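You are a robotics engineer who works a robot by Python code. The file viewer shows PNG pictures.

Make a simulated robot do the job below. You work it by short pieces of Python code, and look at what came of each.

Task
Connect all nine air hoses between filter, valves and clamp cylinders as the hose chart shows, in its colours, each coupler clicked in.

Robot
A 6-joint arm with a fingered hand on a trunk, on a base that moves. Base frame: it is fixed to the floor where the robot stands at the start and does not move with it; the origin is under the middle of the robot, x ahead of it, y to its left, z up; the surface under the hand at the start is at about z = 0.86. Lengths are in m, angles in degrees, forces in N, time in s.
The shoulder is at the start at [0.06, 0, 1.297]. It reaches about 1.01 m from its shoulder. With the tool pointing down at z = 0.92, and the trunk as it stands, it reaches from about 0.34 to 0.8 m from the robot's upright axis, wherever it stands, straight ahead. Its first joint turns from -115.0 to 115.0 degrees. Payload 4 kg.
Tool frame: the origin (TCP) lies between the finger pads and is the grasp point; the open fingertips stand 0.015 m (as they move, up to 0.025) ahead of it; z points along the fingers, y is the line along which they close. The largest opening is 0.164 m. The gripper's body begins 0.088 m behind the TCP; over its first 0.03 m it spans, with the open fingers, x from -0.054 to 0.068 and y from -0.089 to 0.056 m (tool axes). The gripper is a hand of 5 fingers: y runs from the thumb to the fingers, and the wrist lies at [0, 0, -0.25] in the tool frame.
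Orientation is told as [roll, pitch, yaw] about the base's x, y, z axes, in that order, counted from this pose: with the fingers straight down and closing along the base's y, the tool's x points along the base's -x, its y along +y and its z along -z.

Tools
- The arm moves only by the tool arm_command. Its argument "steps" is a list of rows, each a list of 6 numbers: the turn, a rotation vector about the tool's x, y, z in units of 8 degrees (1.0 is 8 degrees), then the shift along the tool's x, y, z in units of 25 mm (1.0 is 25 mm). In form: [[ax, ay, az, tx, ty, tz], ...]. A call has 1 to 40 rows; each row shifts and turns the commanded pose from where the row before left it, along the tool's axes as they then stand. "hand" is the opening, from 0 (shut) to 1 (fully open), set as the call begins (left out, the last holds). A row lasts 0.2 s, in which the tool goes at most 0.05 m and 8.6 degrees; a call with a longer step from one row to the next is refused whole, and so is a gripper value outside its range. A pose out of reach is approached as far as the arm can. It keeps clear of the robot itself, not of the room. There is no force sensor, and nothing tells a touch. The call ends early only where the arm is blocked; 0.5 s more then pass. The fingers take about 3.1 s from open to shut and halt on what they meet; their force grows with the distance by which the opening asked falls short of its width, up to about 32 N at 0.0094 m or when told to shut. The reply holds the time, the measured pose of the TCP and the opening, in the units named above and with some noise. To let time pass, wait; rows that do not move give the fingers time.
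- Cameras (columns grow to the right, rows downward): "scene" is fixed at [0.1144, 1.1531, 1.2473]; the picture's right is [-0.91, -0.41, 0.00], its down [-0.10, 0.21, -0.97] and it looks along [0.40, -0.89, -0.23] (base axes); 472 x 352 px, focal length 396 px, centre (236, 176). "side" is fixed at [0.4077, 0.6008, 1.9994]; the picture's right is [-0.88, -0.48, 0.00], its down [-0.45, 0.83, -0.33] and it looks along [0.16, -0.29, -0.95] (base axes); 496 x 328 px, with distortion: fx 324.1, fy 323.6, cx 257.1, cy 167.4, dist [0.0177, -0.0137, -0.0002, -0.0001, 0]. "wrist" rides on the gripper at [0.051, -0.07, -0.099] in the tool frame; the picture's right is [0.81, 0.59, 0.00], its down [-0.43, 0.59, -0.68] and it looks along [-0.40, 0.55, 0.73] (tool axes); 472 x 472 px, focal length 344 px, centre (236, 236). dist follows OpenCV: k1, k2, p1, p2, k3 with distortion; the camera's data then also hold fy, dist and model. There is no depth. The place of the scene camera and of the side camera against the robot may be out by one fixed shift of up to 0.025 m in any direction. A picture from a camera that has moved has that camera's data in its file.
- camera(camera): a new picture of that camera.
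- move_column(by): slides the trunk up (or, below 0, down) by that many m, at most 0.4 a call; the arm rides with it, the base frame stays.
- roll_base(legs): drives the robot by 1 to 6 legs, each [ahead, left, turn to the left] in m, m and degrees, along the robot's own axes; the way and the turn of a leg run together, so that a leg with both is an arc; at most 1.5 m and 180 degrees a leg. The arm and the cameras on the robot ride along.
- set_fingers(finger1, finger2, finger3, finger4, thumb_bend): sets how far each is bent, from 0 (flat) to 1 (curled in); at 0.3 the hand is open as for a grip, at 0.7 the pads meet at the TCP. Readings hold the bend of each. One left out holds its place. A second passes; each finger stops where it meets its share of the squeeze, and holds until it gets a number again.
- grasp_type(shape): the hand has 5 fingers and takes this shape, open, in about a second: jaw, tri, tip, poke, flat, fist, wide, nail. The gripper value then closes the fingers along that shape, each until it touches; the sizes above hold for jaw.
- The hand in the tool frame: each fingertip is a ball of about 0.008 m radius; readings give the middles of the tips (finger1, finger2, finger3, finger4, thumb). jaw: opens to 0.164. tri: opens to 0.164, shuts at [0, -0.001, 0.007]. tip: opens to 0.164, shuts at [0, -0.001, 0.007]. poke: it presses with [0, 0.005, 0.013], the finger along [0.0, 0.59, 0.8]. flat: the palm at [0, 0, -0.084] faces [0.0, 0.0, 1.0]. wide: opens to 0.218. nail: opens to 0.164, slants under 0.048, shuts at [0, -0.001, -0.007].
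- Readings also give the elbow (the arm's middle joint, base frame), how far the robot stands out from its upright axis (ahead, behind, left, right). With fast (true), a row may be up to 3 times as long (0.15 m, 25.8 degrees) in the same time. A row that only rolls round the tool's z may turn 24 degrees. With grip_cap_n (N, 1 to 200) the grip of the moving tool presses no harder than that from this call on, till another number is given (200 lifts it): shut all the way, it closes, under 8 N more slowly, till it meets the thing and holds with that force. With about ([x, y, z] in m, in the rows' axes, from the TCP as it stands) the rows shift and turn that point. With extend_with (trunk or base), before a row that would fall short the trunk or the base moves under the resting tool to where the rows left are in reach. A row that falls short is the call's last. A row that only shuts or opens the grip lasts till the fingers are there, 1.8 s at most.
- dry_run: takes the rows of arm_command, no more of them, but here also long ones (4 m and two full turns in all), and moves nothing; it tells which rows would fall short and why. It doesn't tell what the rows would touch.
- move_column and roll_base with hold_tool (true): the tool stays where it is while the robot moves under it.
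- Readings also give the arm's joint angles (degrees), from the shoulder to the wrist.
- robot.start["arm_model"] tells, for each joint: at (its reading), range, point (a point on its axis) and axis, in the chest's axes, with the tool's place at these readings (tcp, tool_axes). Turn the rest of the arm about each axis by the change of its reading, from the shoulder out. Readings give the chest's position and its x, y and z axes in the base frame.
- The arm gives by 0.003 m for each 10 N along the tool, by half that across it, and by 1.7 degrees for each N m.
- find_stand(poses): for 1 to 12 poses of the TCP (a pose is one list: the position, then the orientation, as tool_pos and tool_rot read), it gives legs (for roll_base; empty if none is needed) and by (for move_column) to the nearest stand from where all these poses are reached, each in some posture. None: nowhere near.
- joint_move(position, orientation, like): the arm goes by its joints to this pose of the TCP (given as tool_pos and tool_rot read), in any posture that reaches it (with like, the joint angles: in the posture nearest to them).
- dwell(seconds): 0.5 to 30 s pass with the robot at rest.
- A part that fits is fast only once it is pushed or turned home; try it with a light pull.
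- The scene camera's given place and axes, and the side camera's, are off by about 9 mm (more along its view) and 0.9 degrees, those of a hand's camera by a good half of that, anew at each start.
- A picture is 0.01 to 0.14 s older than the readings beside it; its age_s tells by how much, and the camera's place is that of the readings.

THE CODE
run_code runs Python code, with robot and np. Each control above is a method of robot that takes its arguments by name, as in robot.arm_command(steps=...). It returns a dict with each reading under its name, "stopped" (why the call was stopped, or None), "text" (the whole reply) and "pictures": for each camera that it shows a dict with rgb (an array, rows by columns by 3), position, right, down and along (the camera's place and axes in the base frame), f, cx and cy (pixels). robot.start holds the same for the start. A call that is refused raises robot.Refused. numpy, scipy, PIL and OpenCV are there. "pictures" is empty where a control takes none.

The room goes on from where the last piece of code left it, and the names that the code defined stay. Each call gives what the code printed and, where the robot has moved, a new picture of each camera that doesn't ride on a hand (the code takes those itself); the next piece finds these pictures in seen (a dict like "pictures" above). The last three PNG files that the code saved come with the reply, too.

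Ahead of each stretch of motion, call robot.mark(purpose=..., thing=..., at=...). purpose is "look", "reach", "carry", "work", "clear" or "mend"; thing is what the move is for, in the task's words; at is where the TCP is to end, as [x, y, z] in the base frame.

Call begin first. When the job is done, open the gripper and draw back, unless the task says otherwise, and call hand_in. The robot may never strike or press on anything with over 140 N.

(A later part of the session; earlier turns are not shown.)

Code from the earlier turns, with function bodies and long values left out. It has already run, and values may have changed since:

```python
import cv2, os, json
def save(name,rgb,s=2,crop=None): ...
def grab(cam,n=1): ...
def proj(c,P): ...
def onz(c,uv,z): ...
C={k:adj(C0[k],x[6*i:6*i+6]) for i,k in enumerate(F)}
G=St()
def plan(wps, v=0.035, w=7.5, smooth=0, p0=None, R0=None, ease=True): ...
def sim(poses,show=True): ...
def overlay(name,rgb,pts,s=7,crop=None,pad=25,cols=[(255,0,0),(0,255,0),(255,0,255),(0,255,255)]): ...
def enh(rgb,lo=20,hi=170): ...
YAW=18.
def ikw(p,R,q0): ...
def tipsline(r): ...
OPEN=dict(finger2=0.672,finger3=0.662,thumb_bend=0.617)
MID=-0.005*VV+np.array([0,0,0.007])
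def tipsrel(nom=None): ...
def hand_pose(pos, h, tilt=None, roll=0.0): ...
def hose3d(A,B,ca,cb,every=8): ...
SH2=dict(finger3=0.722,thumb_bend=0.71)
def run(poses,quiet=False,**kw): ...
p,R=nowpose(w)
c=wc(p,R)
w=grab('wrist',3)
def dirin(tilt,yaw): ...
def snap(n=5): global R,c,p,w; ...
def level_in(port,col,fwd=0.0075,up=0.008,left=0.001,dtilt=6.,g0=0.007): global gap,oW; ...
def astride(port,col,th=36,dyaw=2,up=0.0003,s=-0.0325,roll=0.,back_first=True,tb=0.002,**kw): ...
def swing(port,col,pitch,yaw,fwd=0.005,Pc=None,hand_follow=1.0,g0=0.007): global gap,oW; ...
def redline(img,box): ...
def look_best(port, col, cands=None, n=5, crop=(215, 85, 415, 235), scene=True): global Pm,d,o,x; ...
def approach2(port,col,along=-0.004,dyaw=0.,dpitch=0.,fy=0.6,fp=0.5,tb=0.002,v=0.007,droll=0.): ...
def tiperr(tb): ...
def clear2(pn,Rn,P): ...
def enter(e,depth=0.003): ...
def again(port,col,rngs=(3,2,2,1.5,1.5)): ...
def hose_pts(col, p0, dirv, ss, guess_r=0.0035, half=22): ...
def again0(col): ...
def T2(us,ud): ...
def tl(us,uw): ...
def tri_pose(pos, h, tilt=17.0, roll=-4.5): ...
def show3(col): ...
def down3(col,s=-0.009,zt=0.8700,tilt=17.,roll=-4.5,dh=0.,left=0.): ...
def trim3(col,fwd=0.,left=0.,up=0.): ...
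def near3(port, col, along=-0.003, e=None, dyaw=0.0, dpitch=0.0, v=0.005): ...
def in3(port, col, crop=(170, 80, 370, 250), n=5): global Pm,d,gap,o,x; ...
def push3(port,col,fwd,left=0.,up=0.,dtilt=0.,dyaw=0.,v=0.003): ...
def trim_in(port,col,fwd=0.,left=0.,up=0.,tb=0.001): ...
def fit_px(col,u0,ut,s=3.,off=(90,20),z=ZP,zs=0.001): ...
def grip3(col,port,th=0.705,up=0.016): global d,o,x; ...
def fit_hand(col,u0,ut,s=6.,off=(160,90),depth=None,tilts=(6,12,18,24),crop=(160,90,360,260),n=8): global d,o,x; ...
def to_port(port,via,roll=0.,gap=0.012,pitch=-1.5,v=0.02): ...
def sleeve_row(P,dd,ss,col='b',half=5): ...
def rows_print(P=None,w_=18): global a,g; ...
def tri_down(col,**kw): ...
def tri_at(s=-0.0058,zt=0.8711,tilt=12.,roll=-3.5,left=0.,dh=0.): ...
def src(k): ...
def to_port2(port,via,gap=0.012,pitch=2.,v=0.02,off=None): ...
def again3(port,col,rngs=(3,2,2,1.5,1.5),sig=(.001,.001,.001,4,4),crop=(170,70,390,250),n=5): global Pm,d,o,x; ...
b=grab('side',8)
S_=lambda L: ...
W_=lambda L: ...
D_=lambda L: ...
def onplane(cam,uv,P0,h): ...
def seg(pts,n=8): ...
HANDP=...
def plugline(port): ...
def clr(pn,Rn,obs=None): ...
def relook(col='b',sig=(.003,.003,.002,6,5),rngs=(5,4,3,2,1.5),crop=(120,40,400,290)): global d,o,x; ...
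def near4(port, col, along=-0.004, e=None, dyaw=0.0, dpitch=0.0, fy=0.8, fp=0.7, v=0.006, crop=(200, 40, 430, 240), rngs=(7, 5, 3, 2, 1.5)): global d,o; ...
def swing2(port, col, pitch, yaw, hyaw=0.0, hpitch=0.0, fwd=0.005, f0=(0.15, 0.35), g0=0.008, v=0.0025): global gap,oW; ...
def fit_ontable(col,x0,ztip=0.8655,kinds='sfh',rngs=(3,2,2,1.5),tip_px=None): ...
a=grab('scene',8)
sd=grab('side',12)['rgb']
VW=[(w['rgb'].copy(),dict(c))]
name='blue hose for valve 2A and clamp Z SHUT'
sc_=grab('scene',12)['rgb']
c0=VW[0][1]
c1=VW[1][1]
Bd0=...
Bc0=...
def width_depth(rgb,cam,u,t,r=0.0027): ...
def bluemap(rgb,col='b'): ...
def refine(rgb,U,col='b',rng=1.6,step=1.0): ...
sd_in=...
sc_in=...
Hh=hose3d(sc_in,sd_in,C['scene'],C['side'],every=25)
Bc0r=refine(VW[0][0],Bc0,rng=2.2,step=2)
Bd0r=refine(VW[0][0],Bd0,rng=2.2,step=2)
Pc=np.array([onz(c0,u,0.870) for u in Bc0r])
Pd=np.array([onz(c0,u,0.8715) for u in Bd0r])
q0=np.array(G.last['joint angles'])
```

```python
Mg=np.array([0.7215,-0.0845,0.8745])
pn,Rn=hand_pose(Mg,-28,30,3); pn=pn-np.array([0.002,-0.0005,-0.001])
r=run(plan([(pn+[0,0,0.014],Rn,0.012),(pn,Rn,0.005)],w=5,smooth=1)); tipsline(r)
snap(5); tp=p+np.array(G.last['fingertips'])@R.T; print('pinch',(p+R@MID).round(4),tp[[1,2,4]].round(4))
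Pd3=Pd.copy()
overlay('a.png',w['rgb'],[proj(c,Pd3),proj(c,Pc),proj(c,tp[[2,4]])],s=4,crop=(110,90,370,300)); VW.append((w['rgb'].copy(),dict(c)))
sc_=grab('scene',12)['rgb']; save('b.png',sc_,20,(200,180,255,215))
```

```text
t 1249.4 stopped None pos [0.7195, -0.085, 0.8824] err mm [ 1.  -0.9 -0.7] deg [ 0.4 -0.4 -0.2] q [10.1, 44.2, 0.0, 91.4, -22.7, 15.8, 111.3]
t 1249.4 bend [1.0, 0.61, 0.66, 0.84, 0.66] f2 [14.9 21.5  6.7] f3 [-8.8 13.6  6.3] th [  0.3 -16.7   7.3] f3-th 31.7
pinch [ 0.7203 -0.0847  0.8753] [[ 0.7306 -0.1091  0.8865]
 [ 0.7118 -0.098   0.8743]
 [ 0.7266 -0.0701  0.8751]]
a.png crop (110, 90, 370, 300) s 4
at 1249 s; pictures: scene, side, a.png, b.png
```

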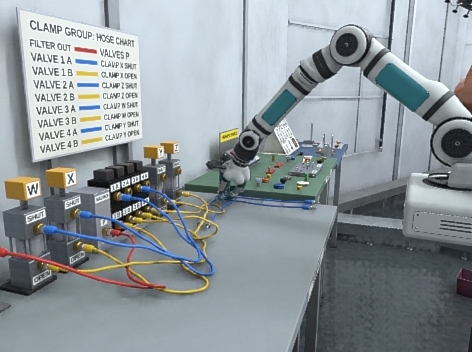

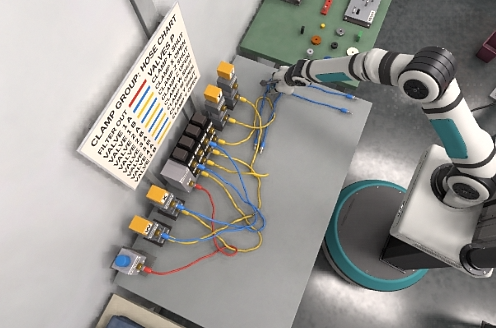

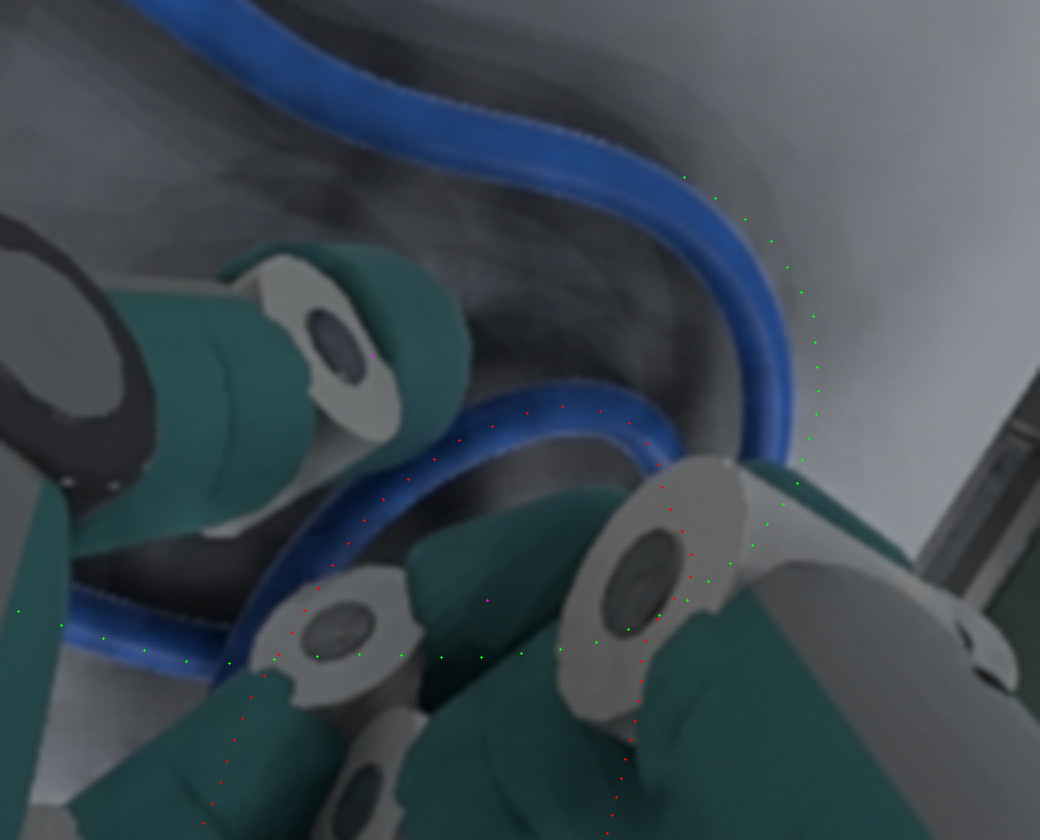

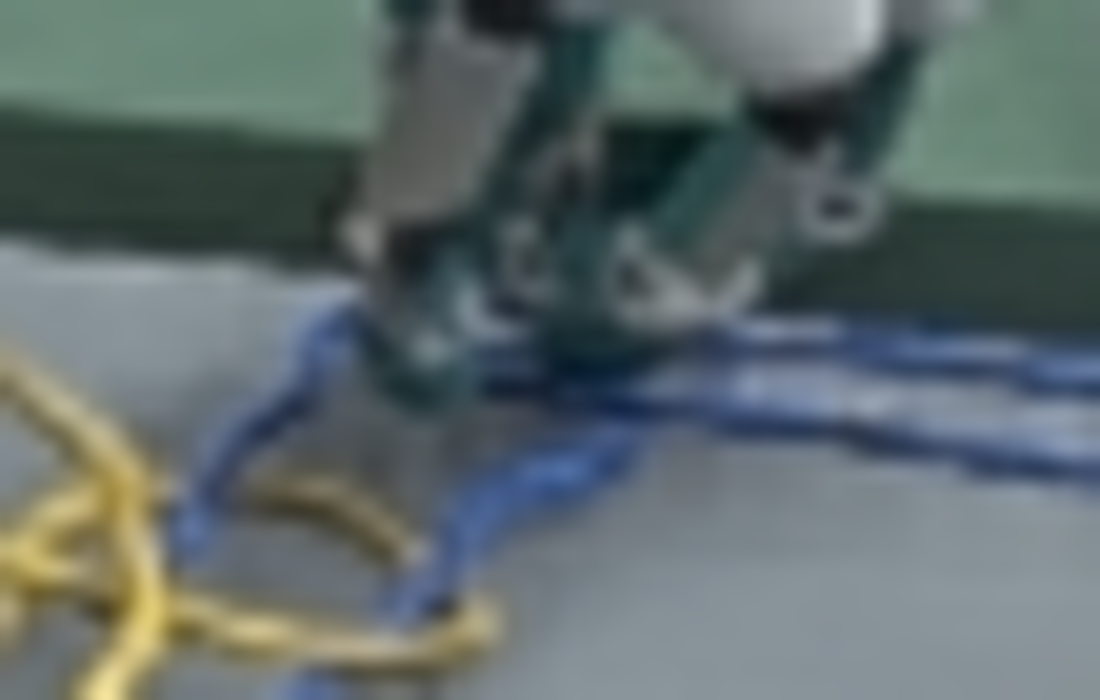

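```python
Bd2=refine(w['rgb'],np.array([(235,655),(265,595),(310,540),(360,495),(420,455),(490,425),(560,408),(620,412),(665,450)])/4+[110,90],rng=9,step=3)
print(hose3d(Bd2,Bd0r,c,c0,every=60).round(4))
dz=0.8690-(p+R@MID)[2]
r=run(plan([(G.p+[0.0008,0,dz-0.0005],G.R)],v=0.003)); snap(3); print('pinch',(p+R@MID).round(4))
r=robot.set_fingers(finger3=0.722,thumb_bend=0.71); G.last=r; tipsline(r)
snap(5); tp=p+np.array(G.last['fingertips'])@R.T; print('pinch',(p+R@MID).round(4),tp[[1,2,4]].round(4))
overlay('a.png',enh(w['rgb'],5,150),[proj(c,Pd3),proj(c,tp[[2,4]])],s=4,crop=(110,90,370,300))
```

```text
[[ 0.6956 -0.0738  0.8771  0.0001]
 [ 0.7012 -0.0745  0.8763  0.0001]
 [ 0.7063 -0.0769  0.8746  0.    ]
 [ 0.7115 -0.0801  0.8726  0.    ]
 [ 0.7168 -0.0836  0.8707  0.    ]
 [ 0.7225 -0.0856  0.8709  0.    ]
 [ 0.7276 -0.091   0.8688  0.    ]
 [ 0.7326 -0.0971  0.8669  0.    ]
 [ 0.7359 -0.1014  0.8705  0.0001]]
t 1250.5 stopped None pos [0.7196, -0.0858, 0.8769] err mm [ 0.3 -1.7  0.6] deg [ 0.3 -0.1 -0.2] q [10.0, 45.0, 0.0, 91.1, -23.6, 15.5, 112.2]
pinch [ 0.7207 -0.0852  0.8701]
t 1251.9 bend [1.0, 0.61, 0.69, 0.84, 0.7] f2 [14.9 21.5  6.7] f3 [-6.6  8.3  7.6] th [ -0.7 -10.8   7.2] f3-th 20.0
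pinch [ 0.7205 -0.0862  0.8702] [[ 0.7308 -0.1106  0.8815]
 [ 0.7156 -0.095   0.8688]
 [ 0.7246 -0.0772  0.8702]]
a.png crop (110, 90, 370, 300) s 4
at 1252 s; pictures: scene, side, a.png
```

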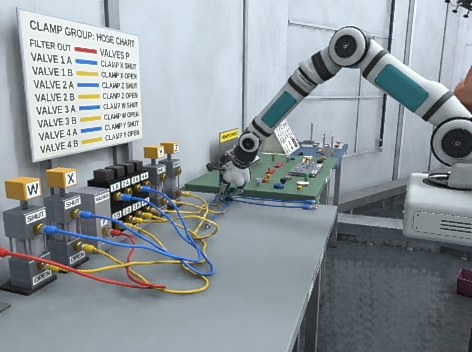

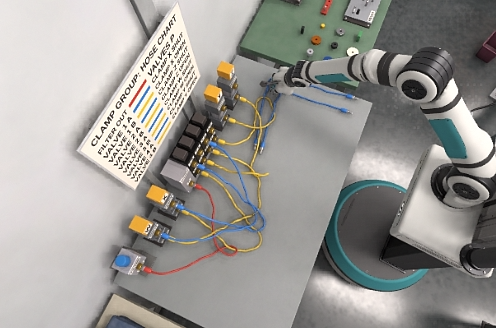

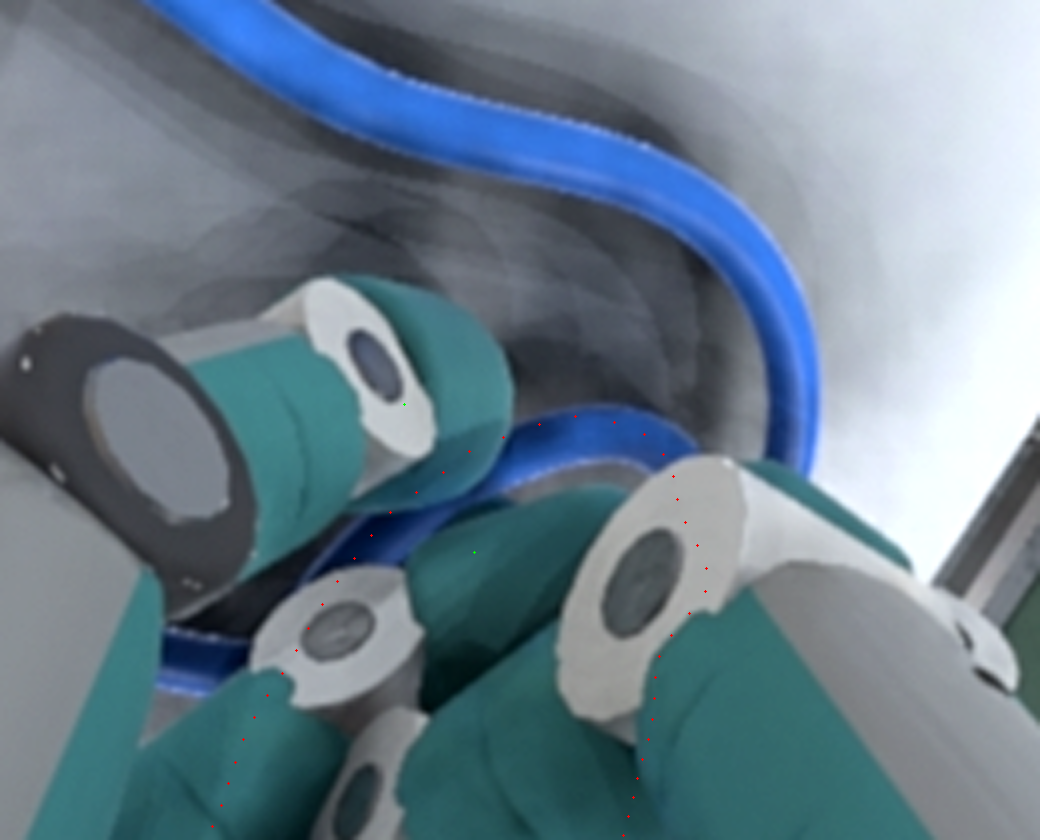

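```python
robot.mark(purpose='carry',thing=name,at=[0.42,0.15,0.90])
ps=plan([(*hand_pose([0.723,-0.083,0.885],-28,31,3),0.008),hand_pose([0.732,-0.072,0.94],-28,36,5)],v=0.018,w=5,smooth=1); Q,e=sim(ps)
r=run(ps); tipsline(r)
def views2(n=6,wcrop=(0,0,472,472),ws=2):
    global w,p,R,c,a,b
    snap(3); save('a.png',w['rgb'],ws,wcrop)
    a=grab('scene',n); save('b.png',a['rgb'],6,(130,90,340,260)); b=grab('side',n); save('c.png',b['rgb'],7,(200,40,380,200))
views2()
```

```text
rows 7 min [  8.  38.   0.  91. -33.  14. 114.] max [  9.  45.   0.  94. -25.  16. 123.] end [  8.  38.   0.  94. -33.  14. 123.] err 0.0 maxstep 2.3
t 1253.6 stopped None pos [0.7311, -0.0737, 0.9473] err mm [ 0.9 -1.7 -0.1] deg [ 0.1 -0.5 -0.1] q [8.5, 37.4, 0.0, 95.0, -32.8, 13.6, 123.1]
t 1253.6 bend [1.0, 0.61, 0.68, 0.84, 0.7] f2 [14.9 21.5  6.7] f3 [-7.7  6.1  7.2] th [ 0.  -8.9  6.3] f3-th 16.9
at 1254 s; pictures: scene, side, a.png, b.png, c.png
```

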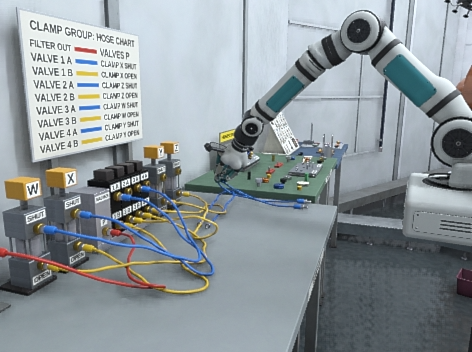

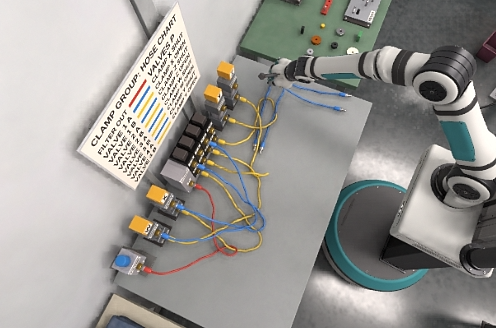

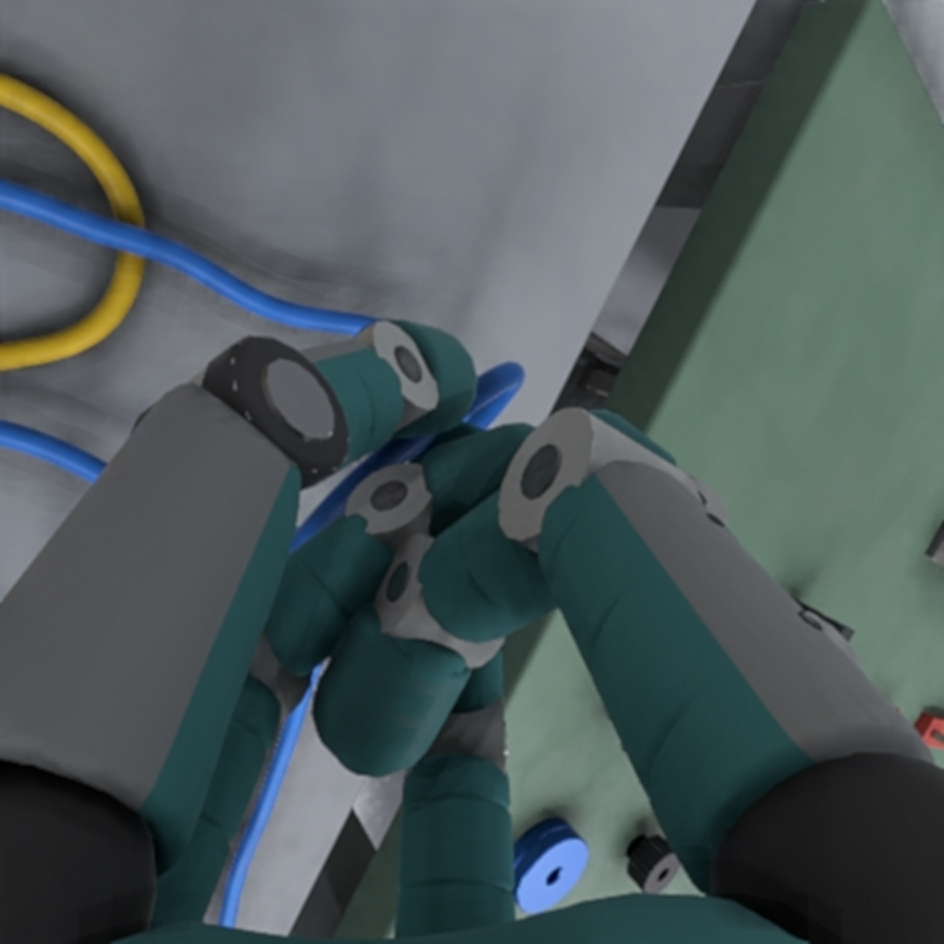

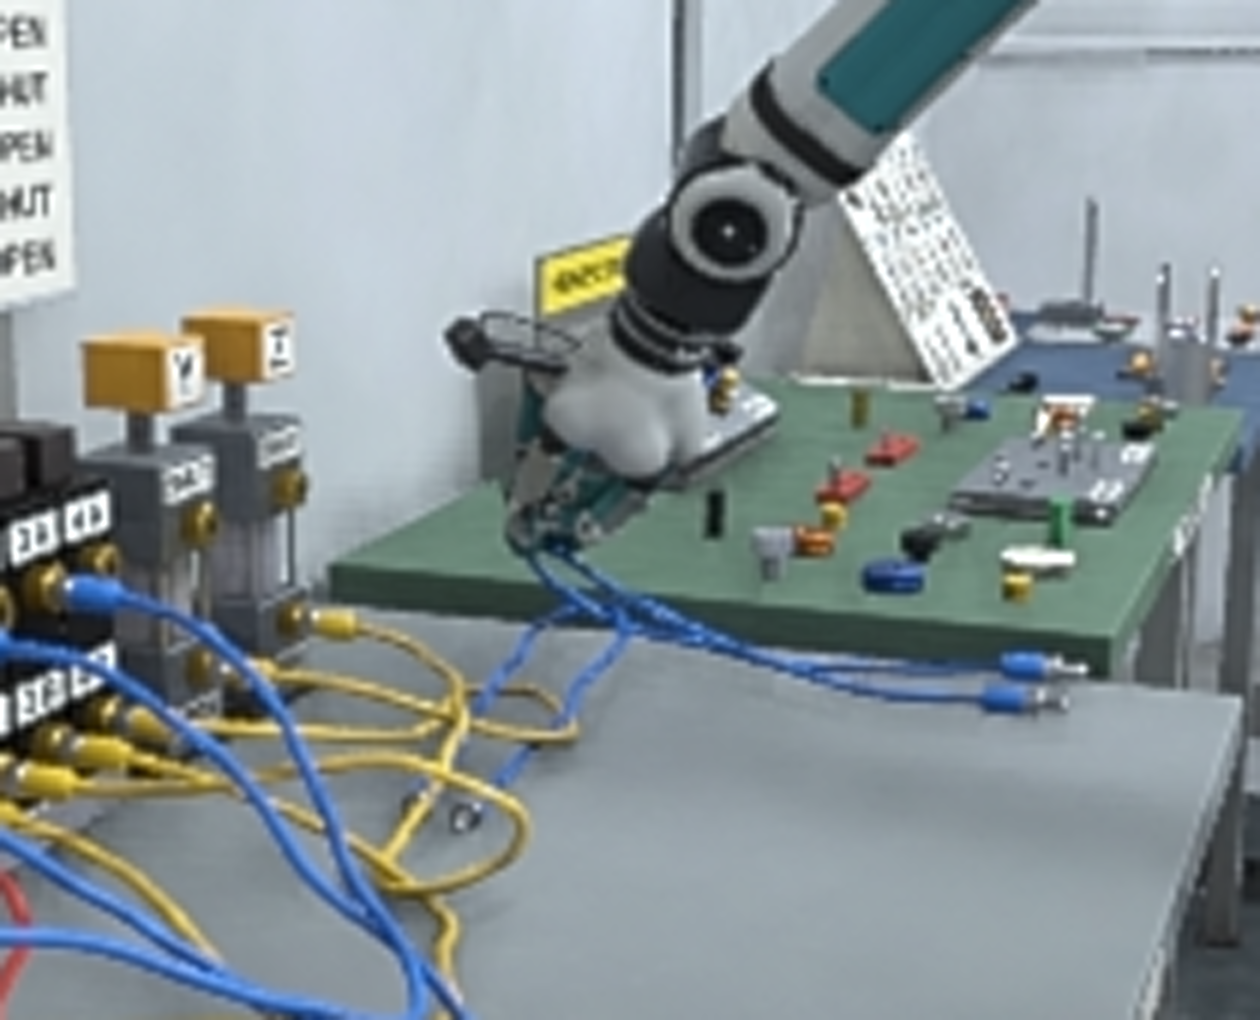

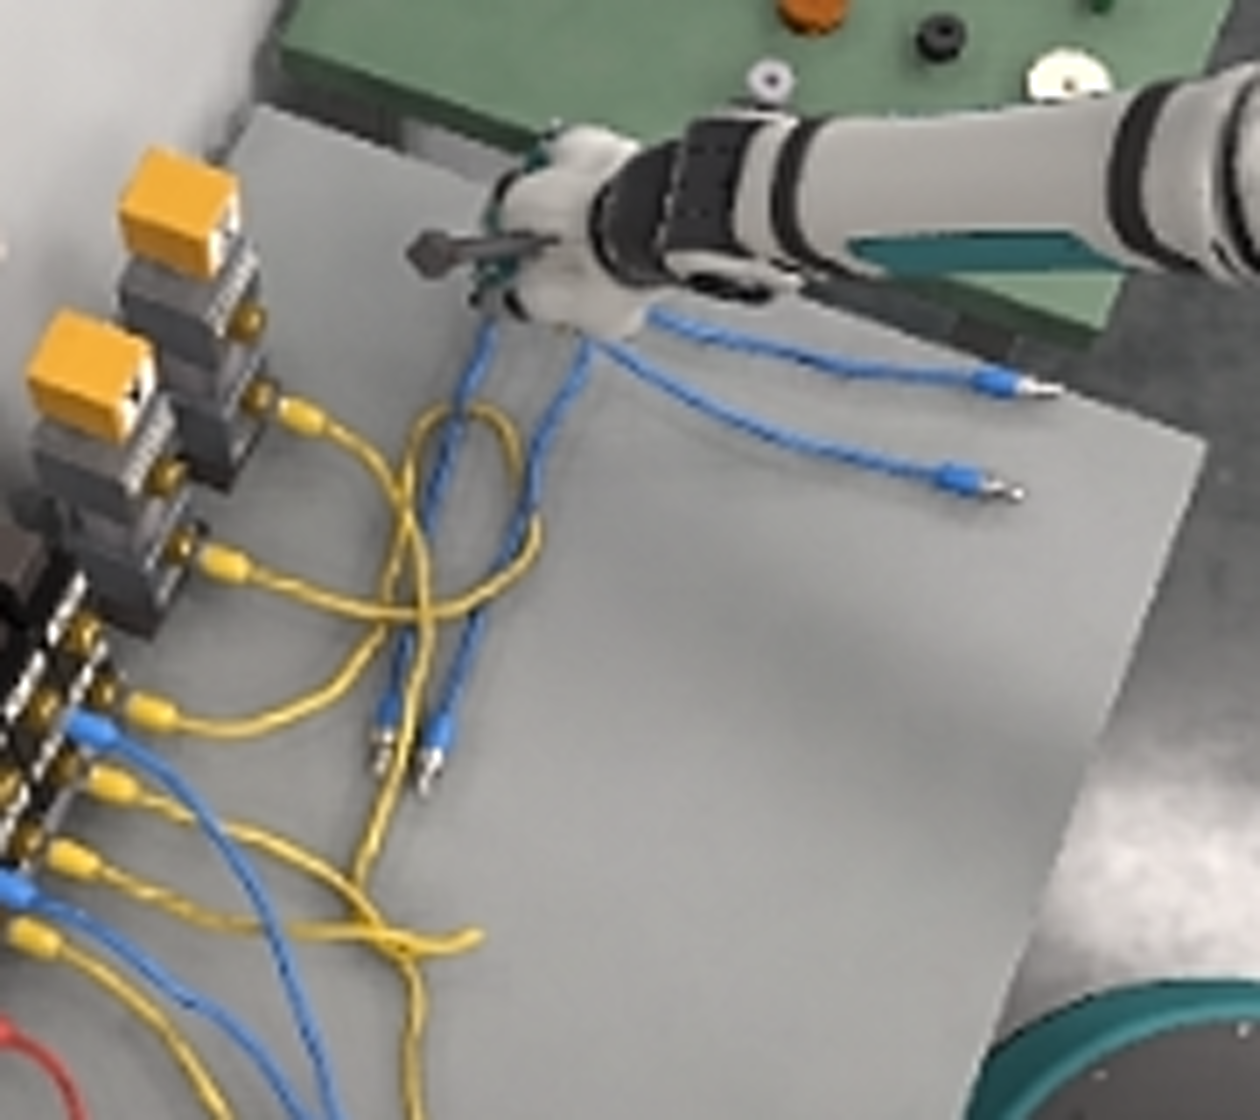

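```python
snap(6); tp=p+np.array(G.last['fingertips'])@R.T
T_=np.array(G.last['fingertips']); mid=(T_[2]+T_[4])/2; fw=np.array([np.cos(np.radians(YAW)),np.sin(np.radians(YAW)),0]); print(YAW,mid)
lines=[proj(c,np.array([p+R@(mid+fw*s_+[0,0,dz]) for s_ in np.arange(-0.03,0.021,0.005)])) for dz in (0.006,0,-0.006)]
overlay('a.png',enh(w['rgb'],5,150),lines,s=7,crop=(130,140,290,290))
a=grab('scene',12); overlay('b.png',a['rgb'],[proj(C['scene'],tp[[2,4]])],s=20,crop=(200,160,255,205))
```

```text
18.0 [-0.00385 -0.0014   0.00675]
a.png crop (130, 140, 290, 290) s 7
b.png crop (200, 160, 255, 205) s 20
at 1254 s; pictures: a.png, b.png
```

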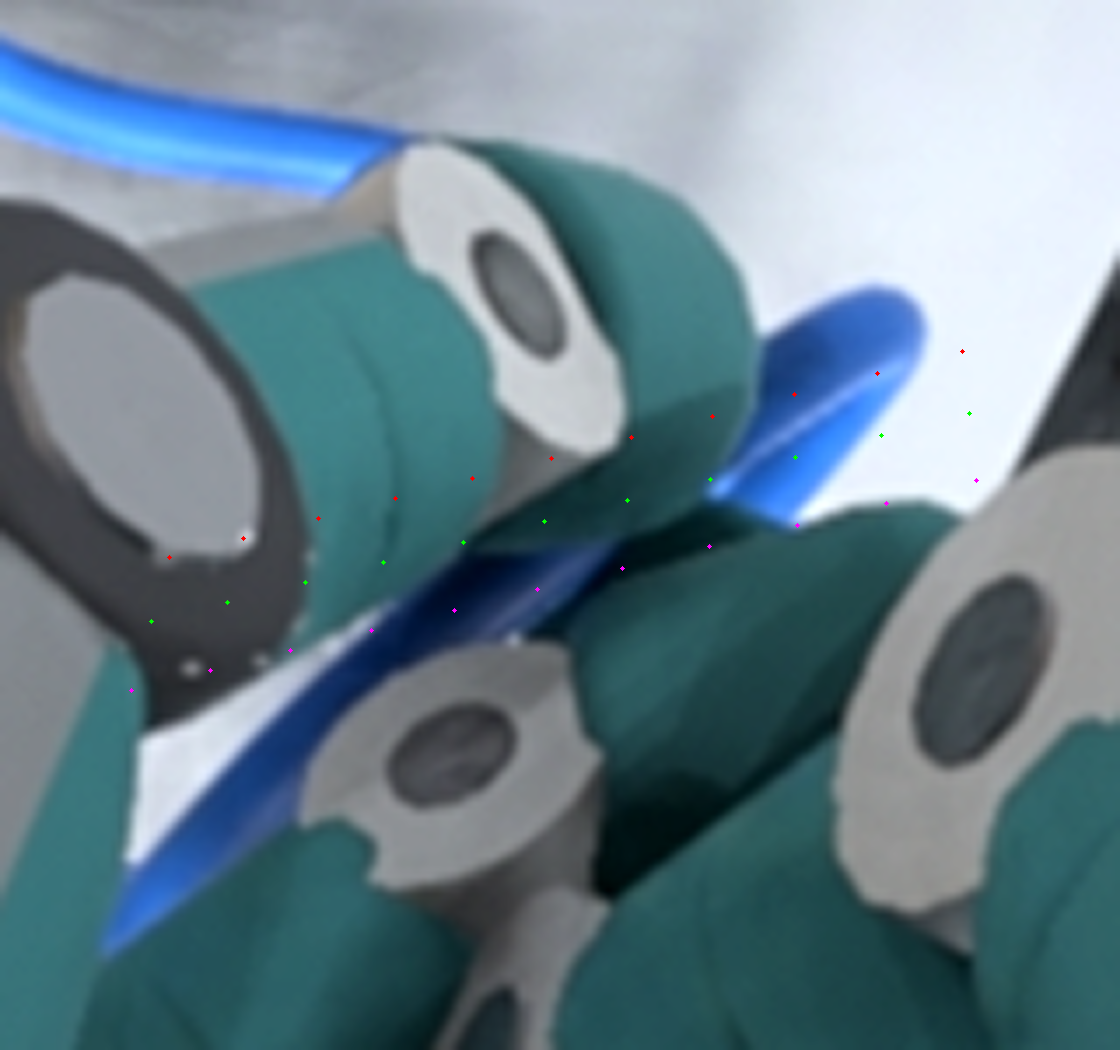

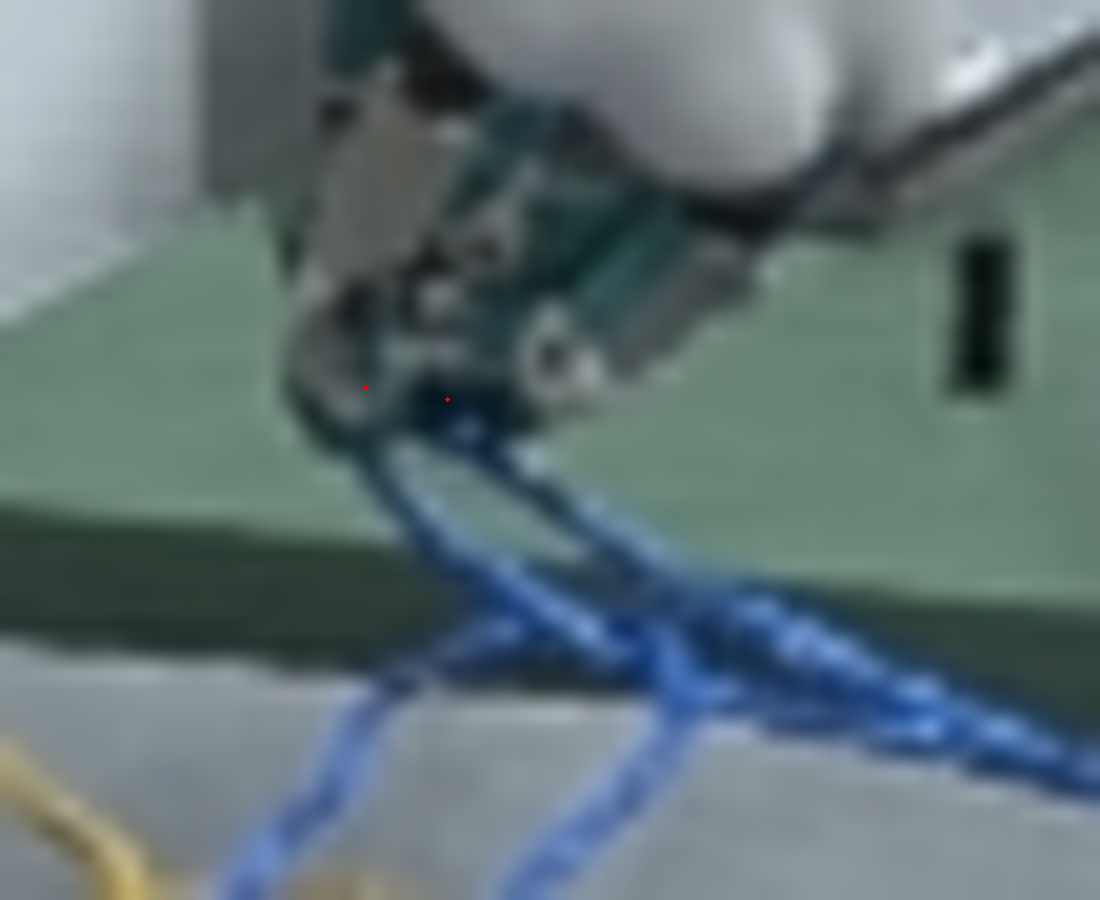

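```python
A=refine(w['rgb'],np.array([(5,193),(70,218),(130,238),(190,262),(250,298),(310,319),(365,324)])/2,rng=7,step=3)
sdn=grab('side',10)['rgb']
B=refine(sdn,np.array([(432,520),(440,470),(455,425),(470,380),(483,345),(490,322)])/7+[200,40])
print(hose3d(A,B,c,C['side'],every=80).round(4))
B2=refine(a['rgb'],np.array([(215,900),(290,830),(340,760),(385,690),(450,660),(520,625)])/20+[200,160])
print(hose3d(A,B2,c,C['scene'],every=80).round(4))
Y=refine(w['rgb'],np.array([(5,92),(60,122),(105,170),(128,215),(130,270),(112,315),(70,345),(5,357)])/2,col='y',rng=7,step=3)
Y2=refine(sdn,np.array([(408,470),(420,430),(445,410),(480,410),(505,430),(518,470)])/7+[200,40],col='y')
print(hose3d(Y,Y2,c,C['side'],every=80).round(4))
print((p+R@MID).round(4))
```

```text
[[ 0.7266  0.0028  0.8644  0.    ]
 [ 0.7283 -0.0039  0.8659  0.0001]
 [ 0.7297 -0.0105  0.8738  0.    ]
 [ 0.7315 -0.0173  0.8771  0.0002]
 [ 0.7337 -0.0257  0.8716  0.0002]
 [ 0.735  -0.0349  0.8688  0.0001]
 [ 0.7349 -0.0434  0.8713  0.0002]
 [ 0.7352 -0.0513  0.8771  0.0002]
 [ 0.7374 -0.0596  0.8816  0.0003]
 [ 0.7438 -0.0771  0.8599  0.0033]]
[[ 0.7266  0.0028  0.8663  0.0002]
 [ 0.7283 -0.0038  0.8674  0.    ]
 [ 0.7296 -0.0108  0.87    0.0002]
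 [ 0.7314 -0.0182  0.8708  0.0002]
 [ 0.7336 -0.026   0.8704  0.0001]
 [ 0.735  -0.0345  0.8703  0.    ]
 [ 0.7348 -0.0432  0.8723  0.0003]
 [ 0.7352 -0.052   0.875   0.0002]
 [ 0.7377 -0.0614  0.8763  0.    ]
 [ 0.742  -0.0719  0.8756  0.0002]]
[[ 0.7462  0.0112  0.8563  0.    ]
 [ 0.7466  0.0046  0.8626  0.0002]
 [ 0.7466 -0.0024  0.8591  0.0001]
 [ 0.7448 -0.0095  0.8597  0.0003]
 [ 0.7408 -0.0163  0.86    0.0001]
 [ 0.7345 -0.0231  0.8528  0.0004]
 [ 0.726  -0.0265  0.854   0.0002]
 [ 0.7161 -0.0277  0.8527  0.0003]
 [ 0.7056 -0.0266  0.8445  0.0004]
 [ 0.7009 -0.0184  0.8612  0.0018]
 [ 0.6978 -0.0113  0.8745  0.0014]]
[ 0.7331 -0.0733  0.94  ]
at 1254 s; pictures: none, as the robot has not moved
```

```python
robot.mark(purpose='mend',thing=name,at=[0.763,-0.056,0.885])
ps=plan([hand_pose([0.760,-0.058,0.918],-28,32,4),(*hand_pose([0.763,-0.056,0.880],-28,27,3),0.010)],v=0.014,w=5,smooth=1); Q,e=sim(ps)
r=run(ps); tipsline(r); views2(); print((p+R@MID).round(4))
```

```text
rows 8 min [  7.  39.   0.  78. -31.  15. 107.] max [  8.  50.   0.  93. -16.  26. 121.] end [  7.  50.   0.  78. -16.  26. 107.] err 0.0 maxstep 3.8
t 1255.7 stopped None pos [0.7637, -0.0579, 0.8867] err mm [ 1.3 -1.6 -0.9] deg [ 0.2 -0.4 -0.3] q [7.2, 49.9, 0.0, 79.1, -15.8, 25.1, 106.7]
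t 1255.7 bend [1.0, 0.61, 0.68, 0.84, 0.7] f2 [14.9 21.5  6.7] f3 [-7.7  6.1  7.2] th [ 0.  -8.9  6.3] f3-th 16.9
[ 0.7644 -0.0578  0.8794]
at 1256 s; pictures: scene, side, a.png, b.png, c.png
```

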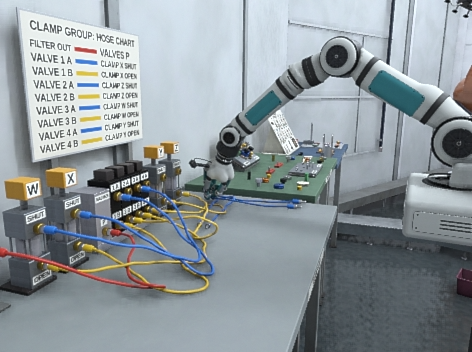

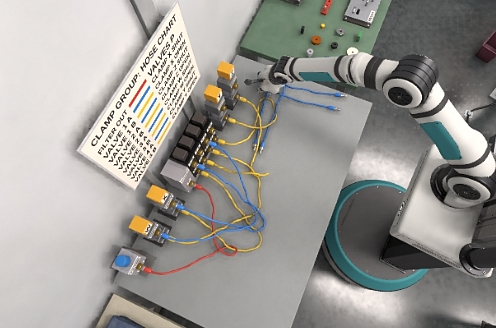

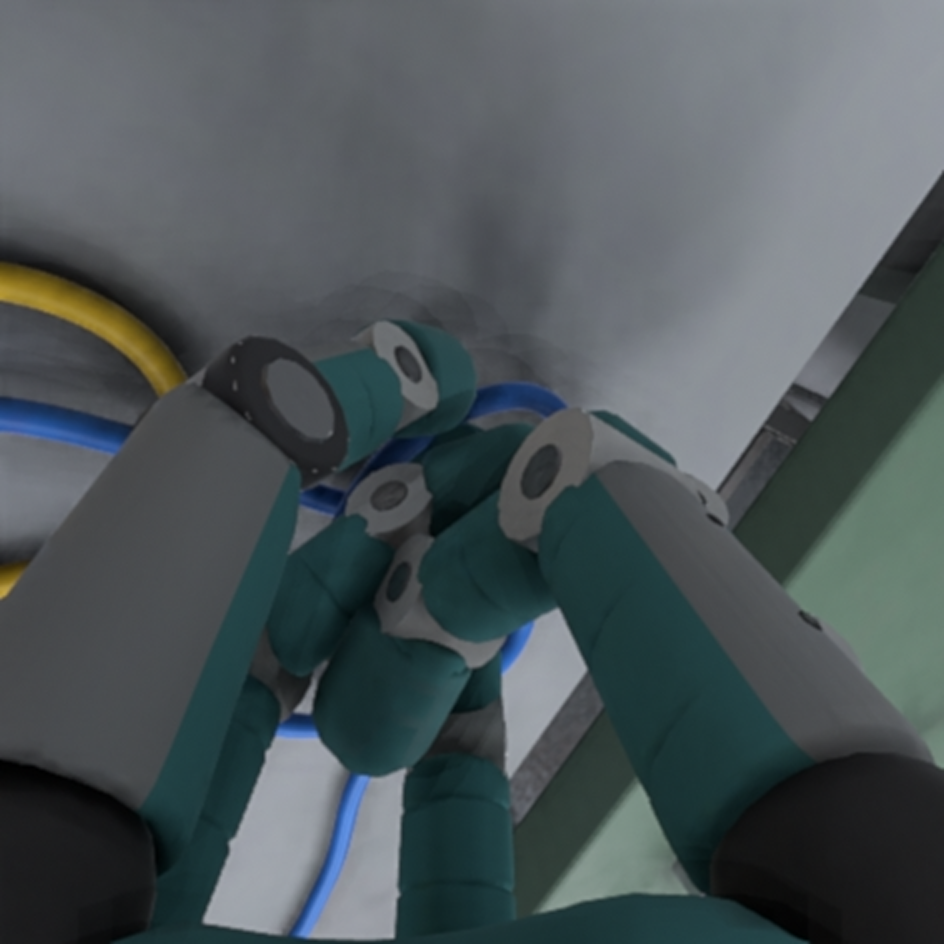

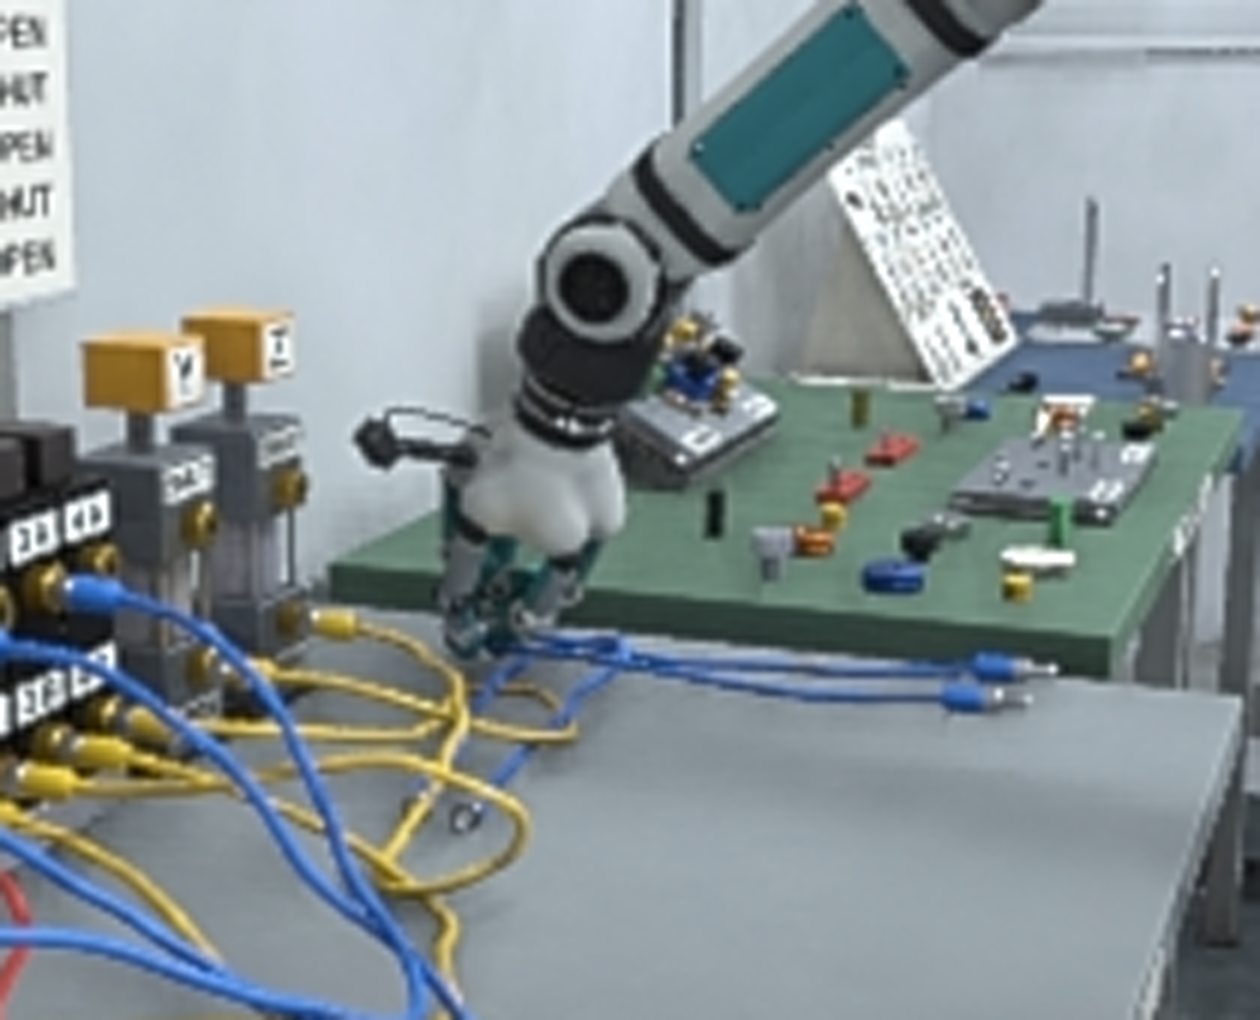

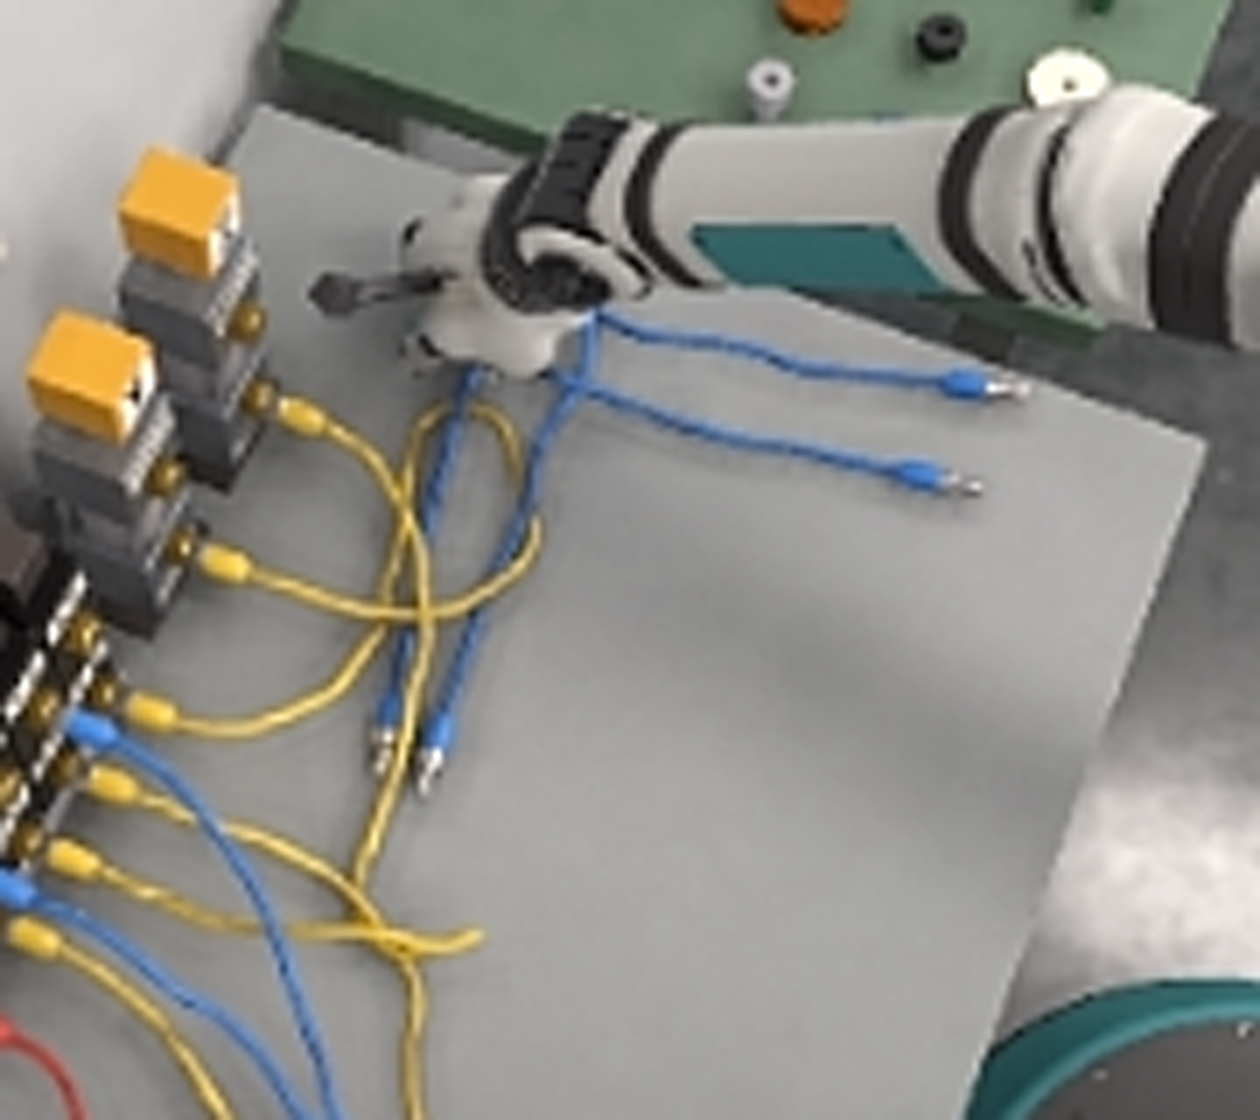

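```python
r=robot.set_fingers(finger3=OPEN['finger3'],thumb_bend=OPEN['thumb_bend']); G.last=r; tipsline(r)
snap(6); T_=np.array(G.last['fingertips']); print((p+R@MID).round(4)); wA=(w['rgb'].copy(),dict(c))
def pinchlines(dzs=(0.006,0,-0.006),h=None):
    M=p+R@MID; f_=R@np.array([np.cos(np.radians(YAW)),np.sin(np.radians(YAW)),0]); f_[2]=0; f_/=np.linalg.norm(f_)
    return [proj(c,np.array([M+f_*s_+[0,0,-dz] for s_ in np.arange(-0.03,0.021,0.005)])) for dz in dzs]
overlay('a.png',enh(w['rgb'],5,150),pinchlines(),s=7,crop=(130,140,310,290))
a=grab('scene',12); tp=p+T_@R.T; overlay('b.png',a['rgb'],[proj(C['scene'],tp[[2,4]])],s=20,crop=(195,180,250,215))
```

```text
t 1256.9 bend [1.0, 0.61, 0.66, 0.84, 0.67] f2 [14.9 21.5  6.7] f3 [-9.3 13.   6.4] th [  0.9 -15.4   6.2] f3-th 30.2
[ 0.7643 -0.0579  0.8796]
a.png crop (130, 140, 310, 290) s 7
b.png crop (195, 180, 250, 215) s 20
at 1257 s; pictures: scene, side, a.png, b.png
```

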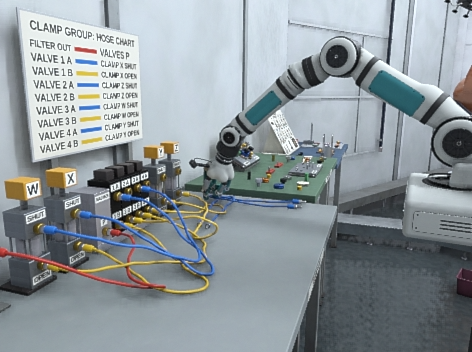

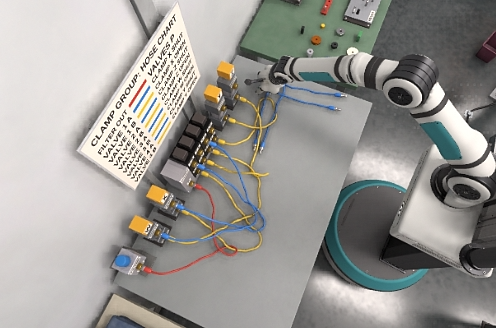

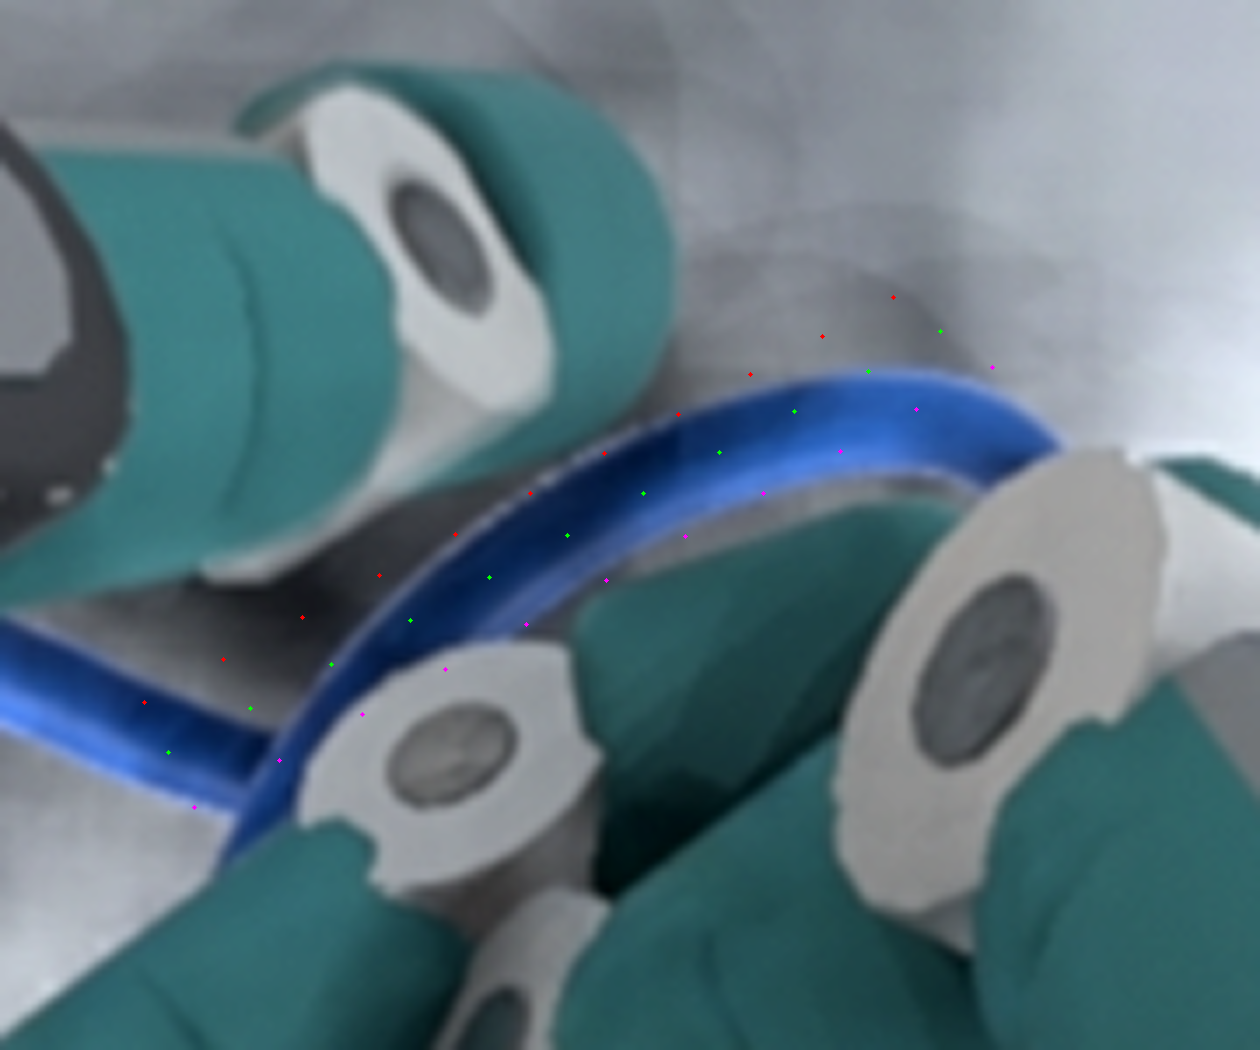

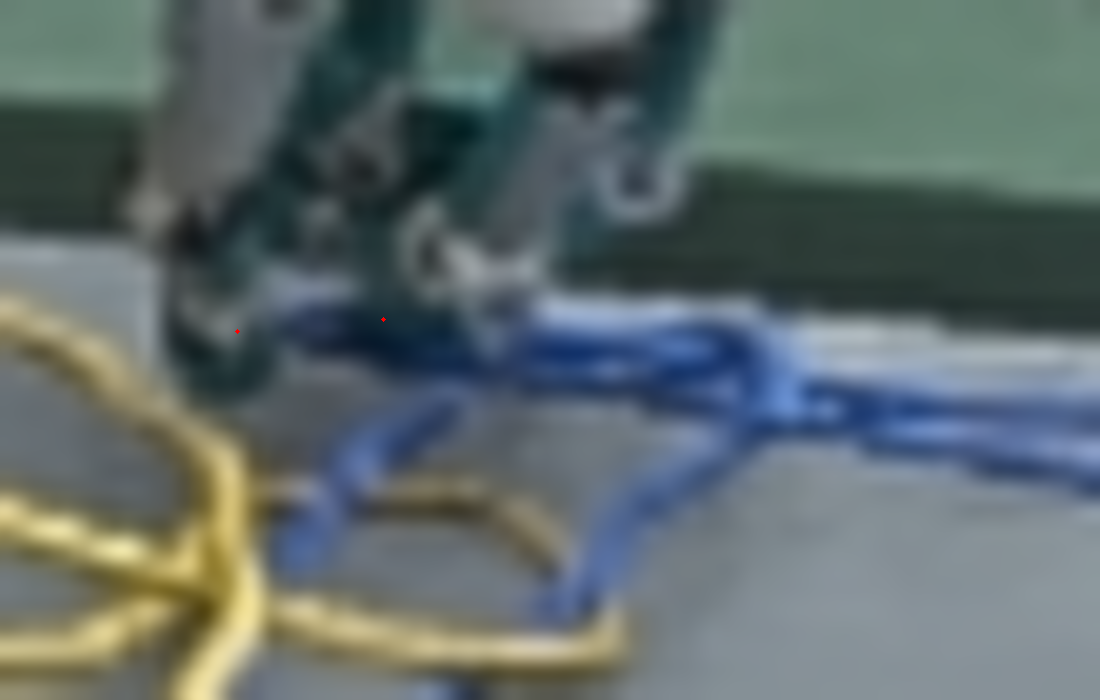

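```python
r=run(plan([(G.p+[0,0,-0.0095],G.R)],v=0.004)); snap(3); print((p+R@MID).round(4))
overlay('b.png',enh(w['rgb'],5,150),pinchlines((0,-0.006,-0.012)),s=5,crop=(130,140,310,290))
r=robot.set_fingers(finger3=0.722,thumb_bend=0.71); G.last=r; tipsline(r)
snap(5); print((p+R@MID).round(4)); overlay('a.png',enh(w['rgb'],5,150),pinchlines((0,-0.006,-0.012)),s=5,crop=(130,140,310,290))
```

```text
t 1258.5 stopped None pos [0.7631, -0.0578, 0.8803] err mm [ 0.7 -1.5  2.2] deg [ 0.2 -0.4 -0.2] q [7.2, 50.7, 0.0, 79.0, -16.4, 24.3, 107.4]
[ 0.7644 -0.0564  0.8713]
b.png crop (130, 140, 310, 290) s 5
t 1260.0 bend [1.0, 0.61, 0.69, 0.84, 0.7] f2 [14.9 21.5  6.7] f3 [-6.3  7.8  6.7] th [ -0.1 -10.2   8. ] f3-th 19.1
[ 0.7645 -0.0565  0.8711]
a.png crop (130, 140, 310, 290) s 5
at 1260 s; pictures: scene, side, b.png, a.png
```

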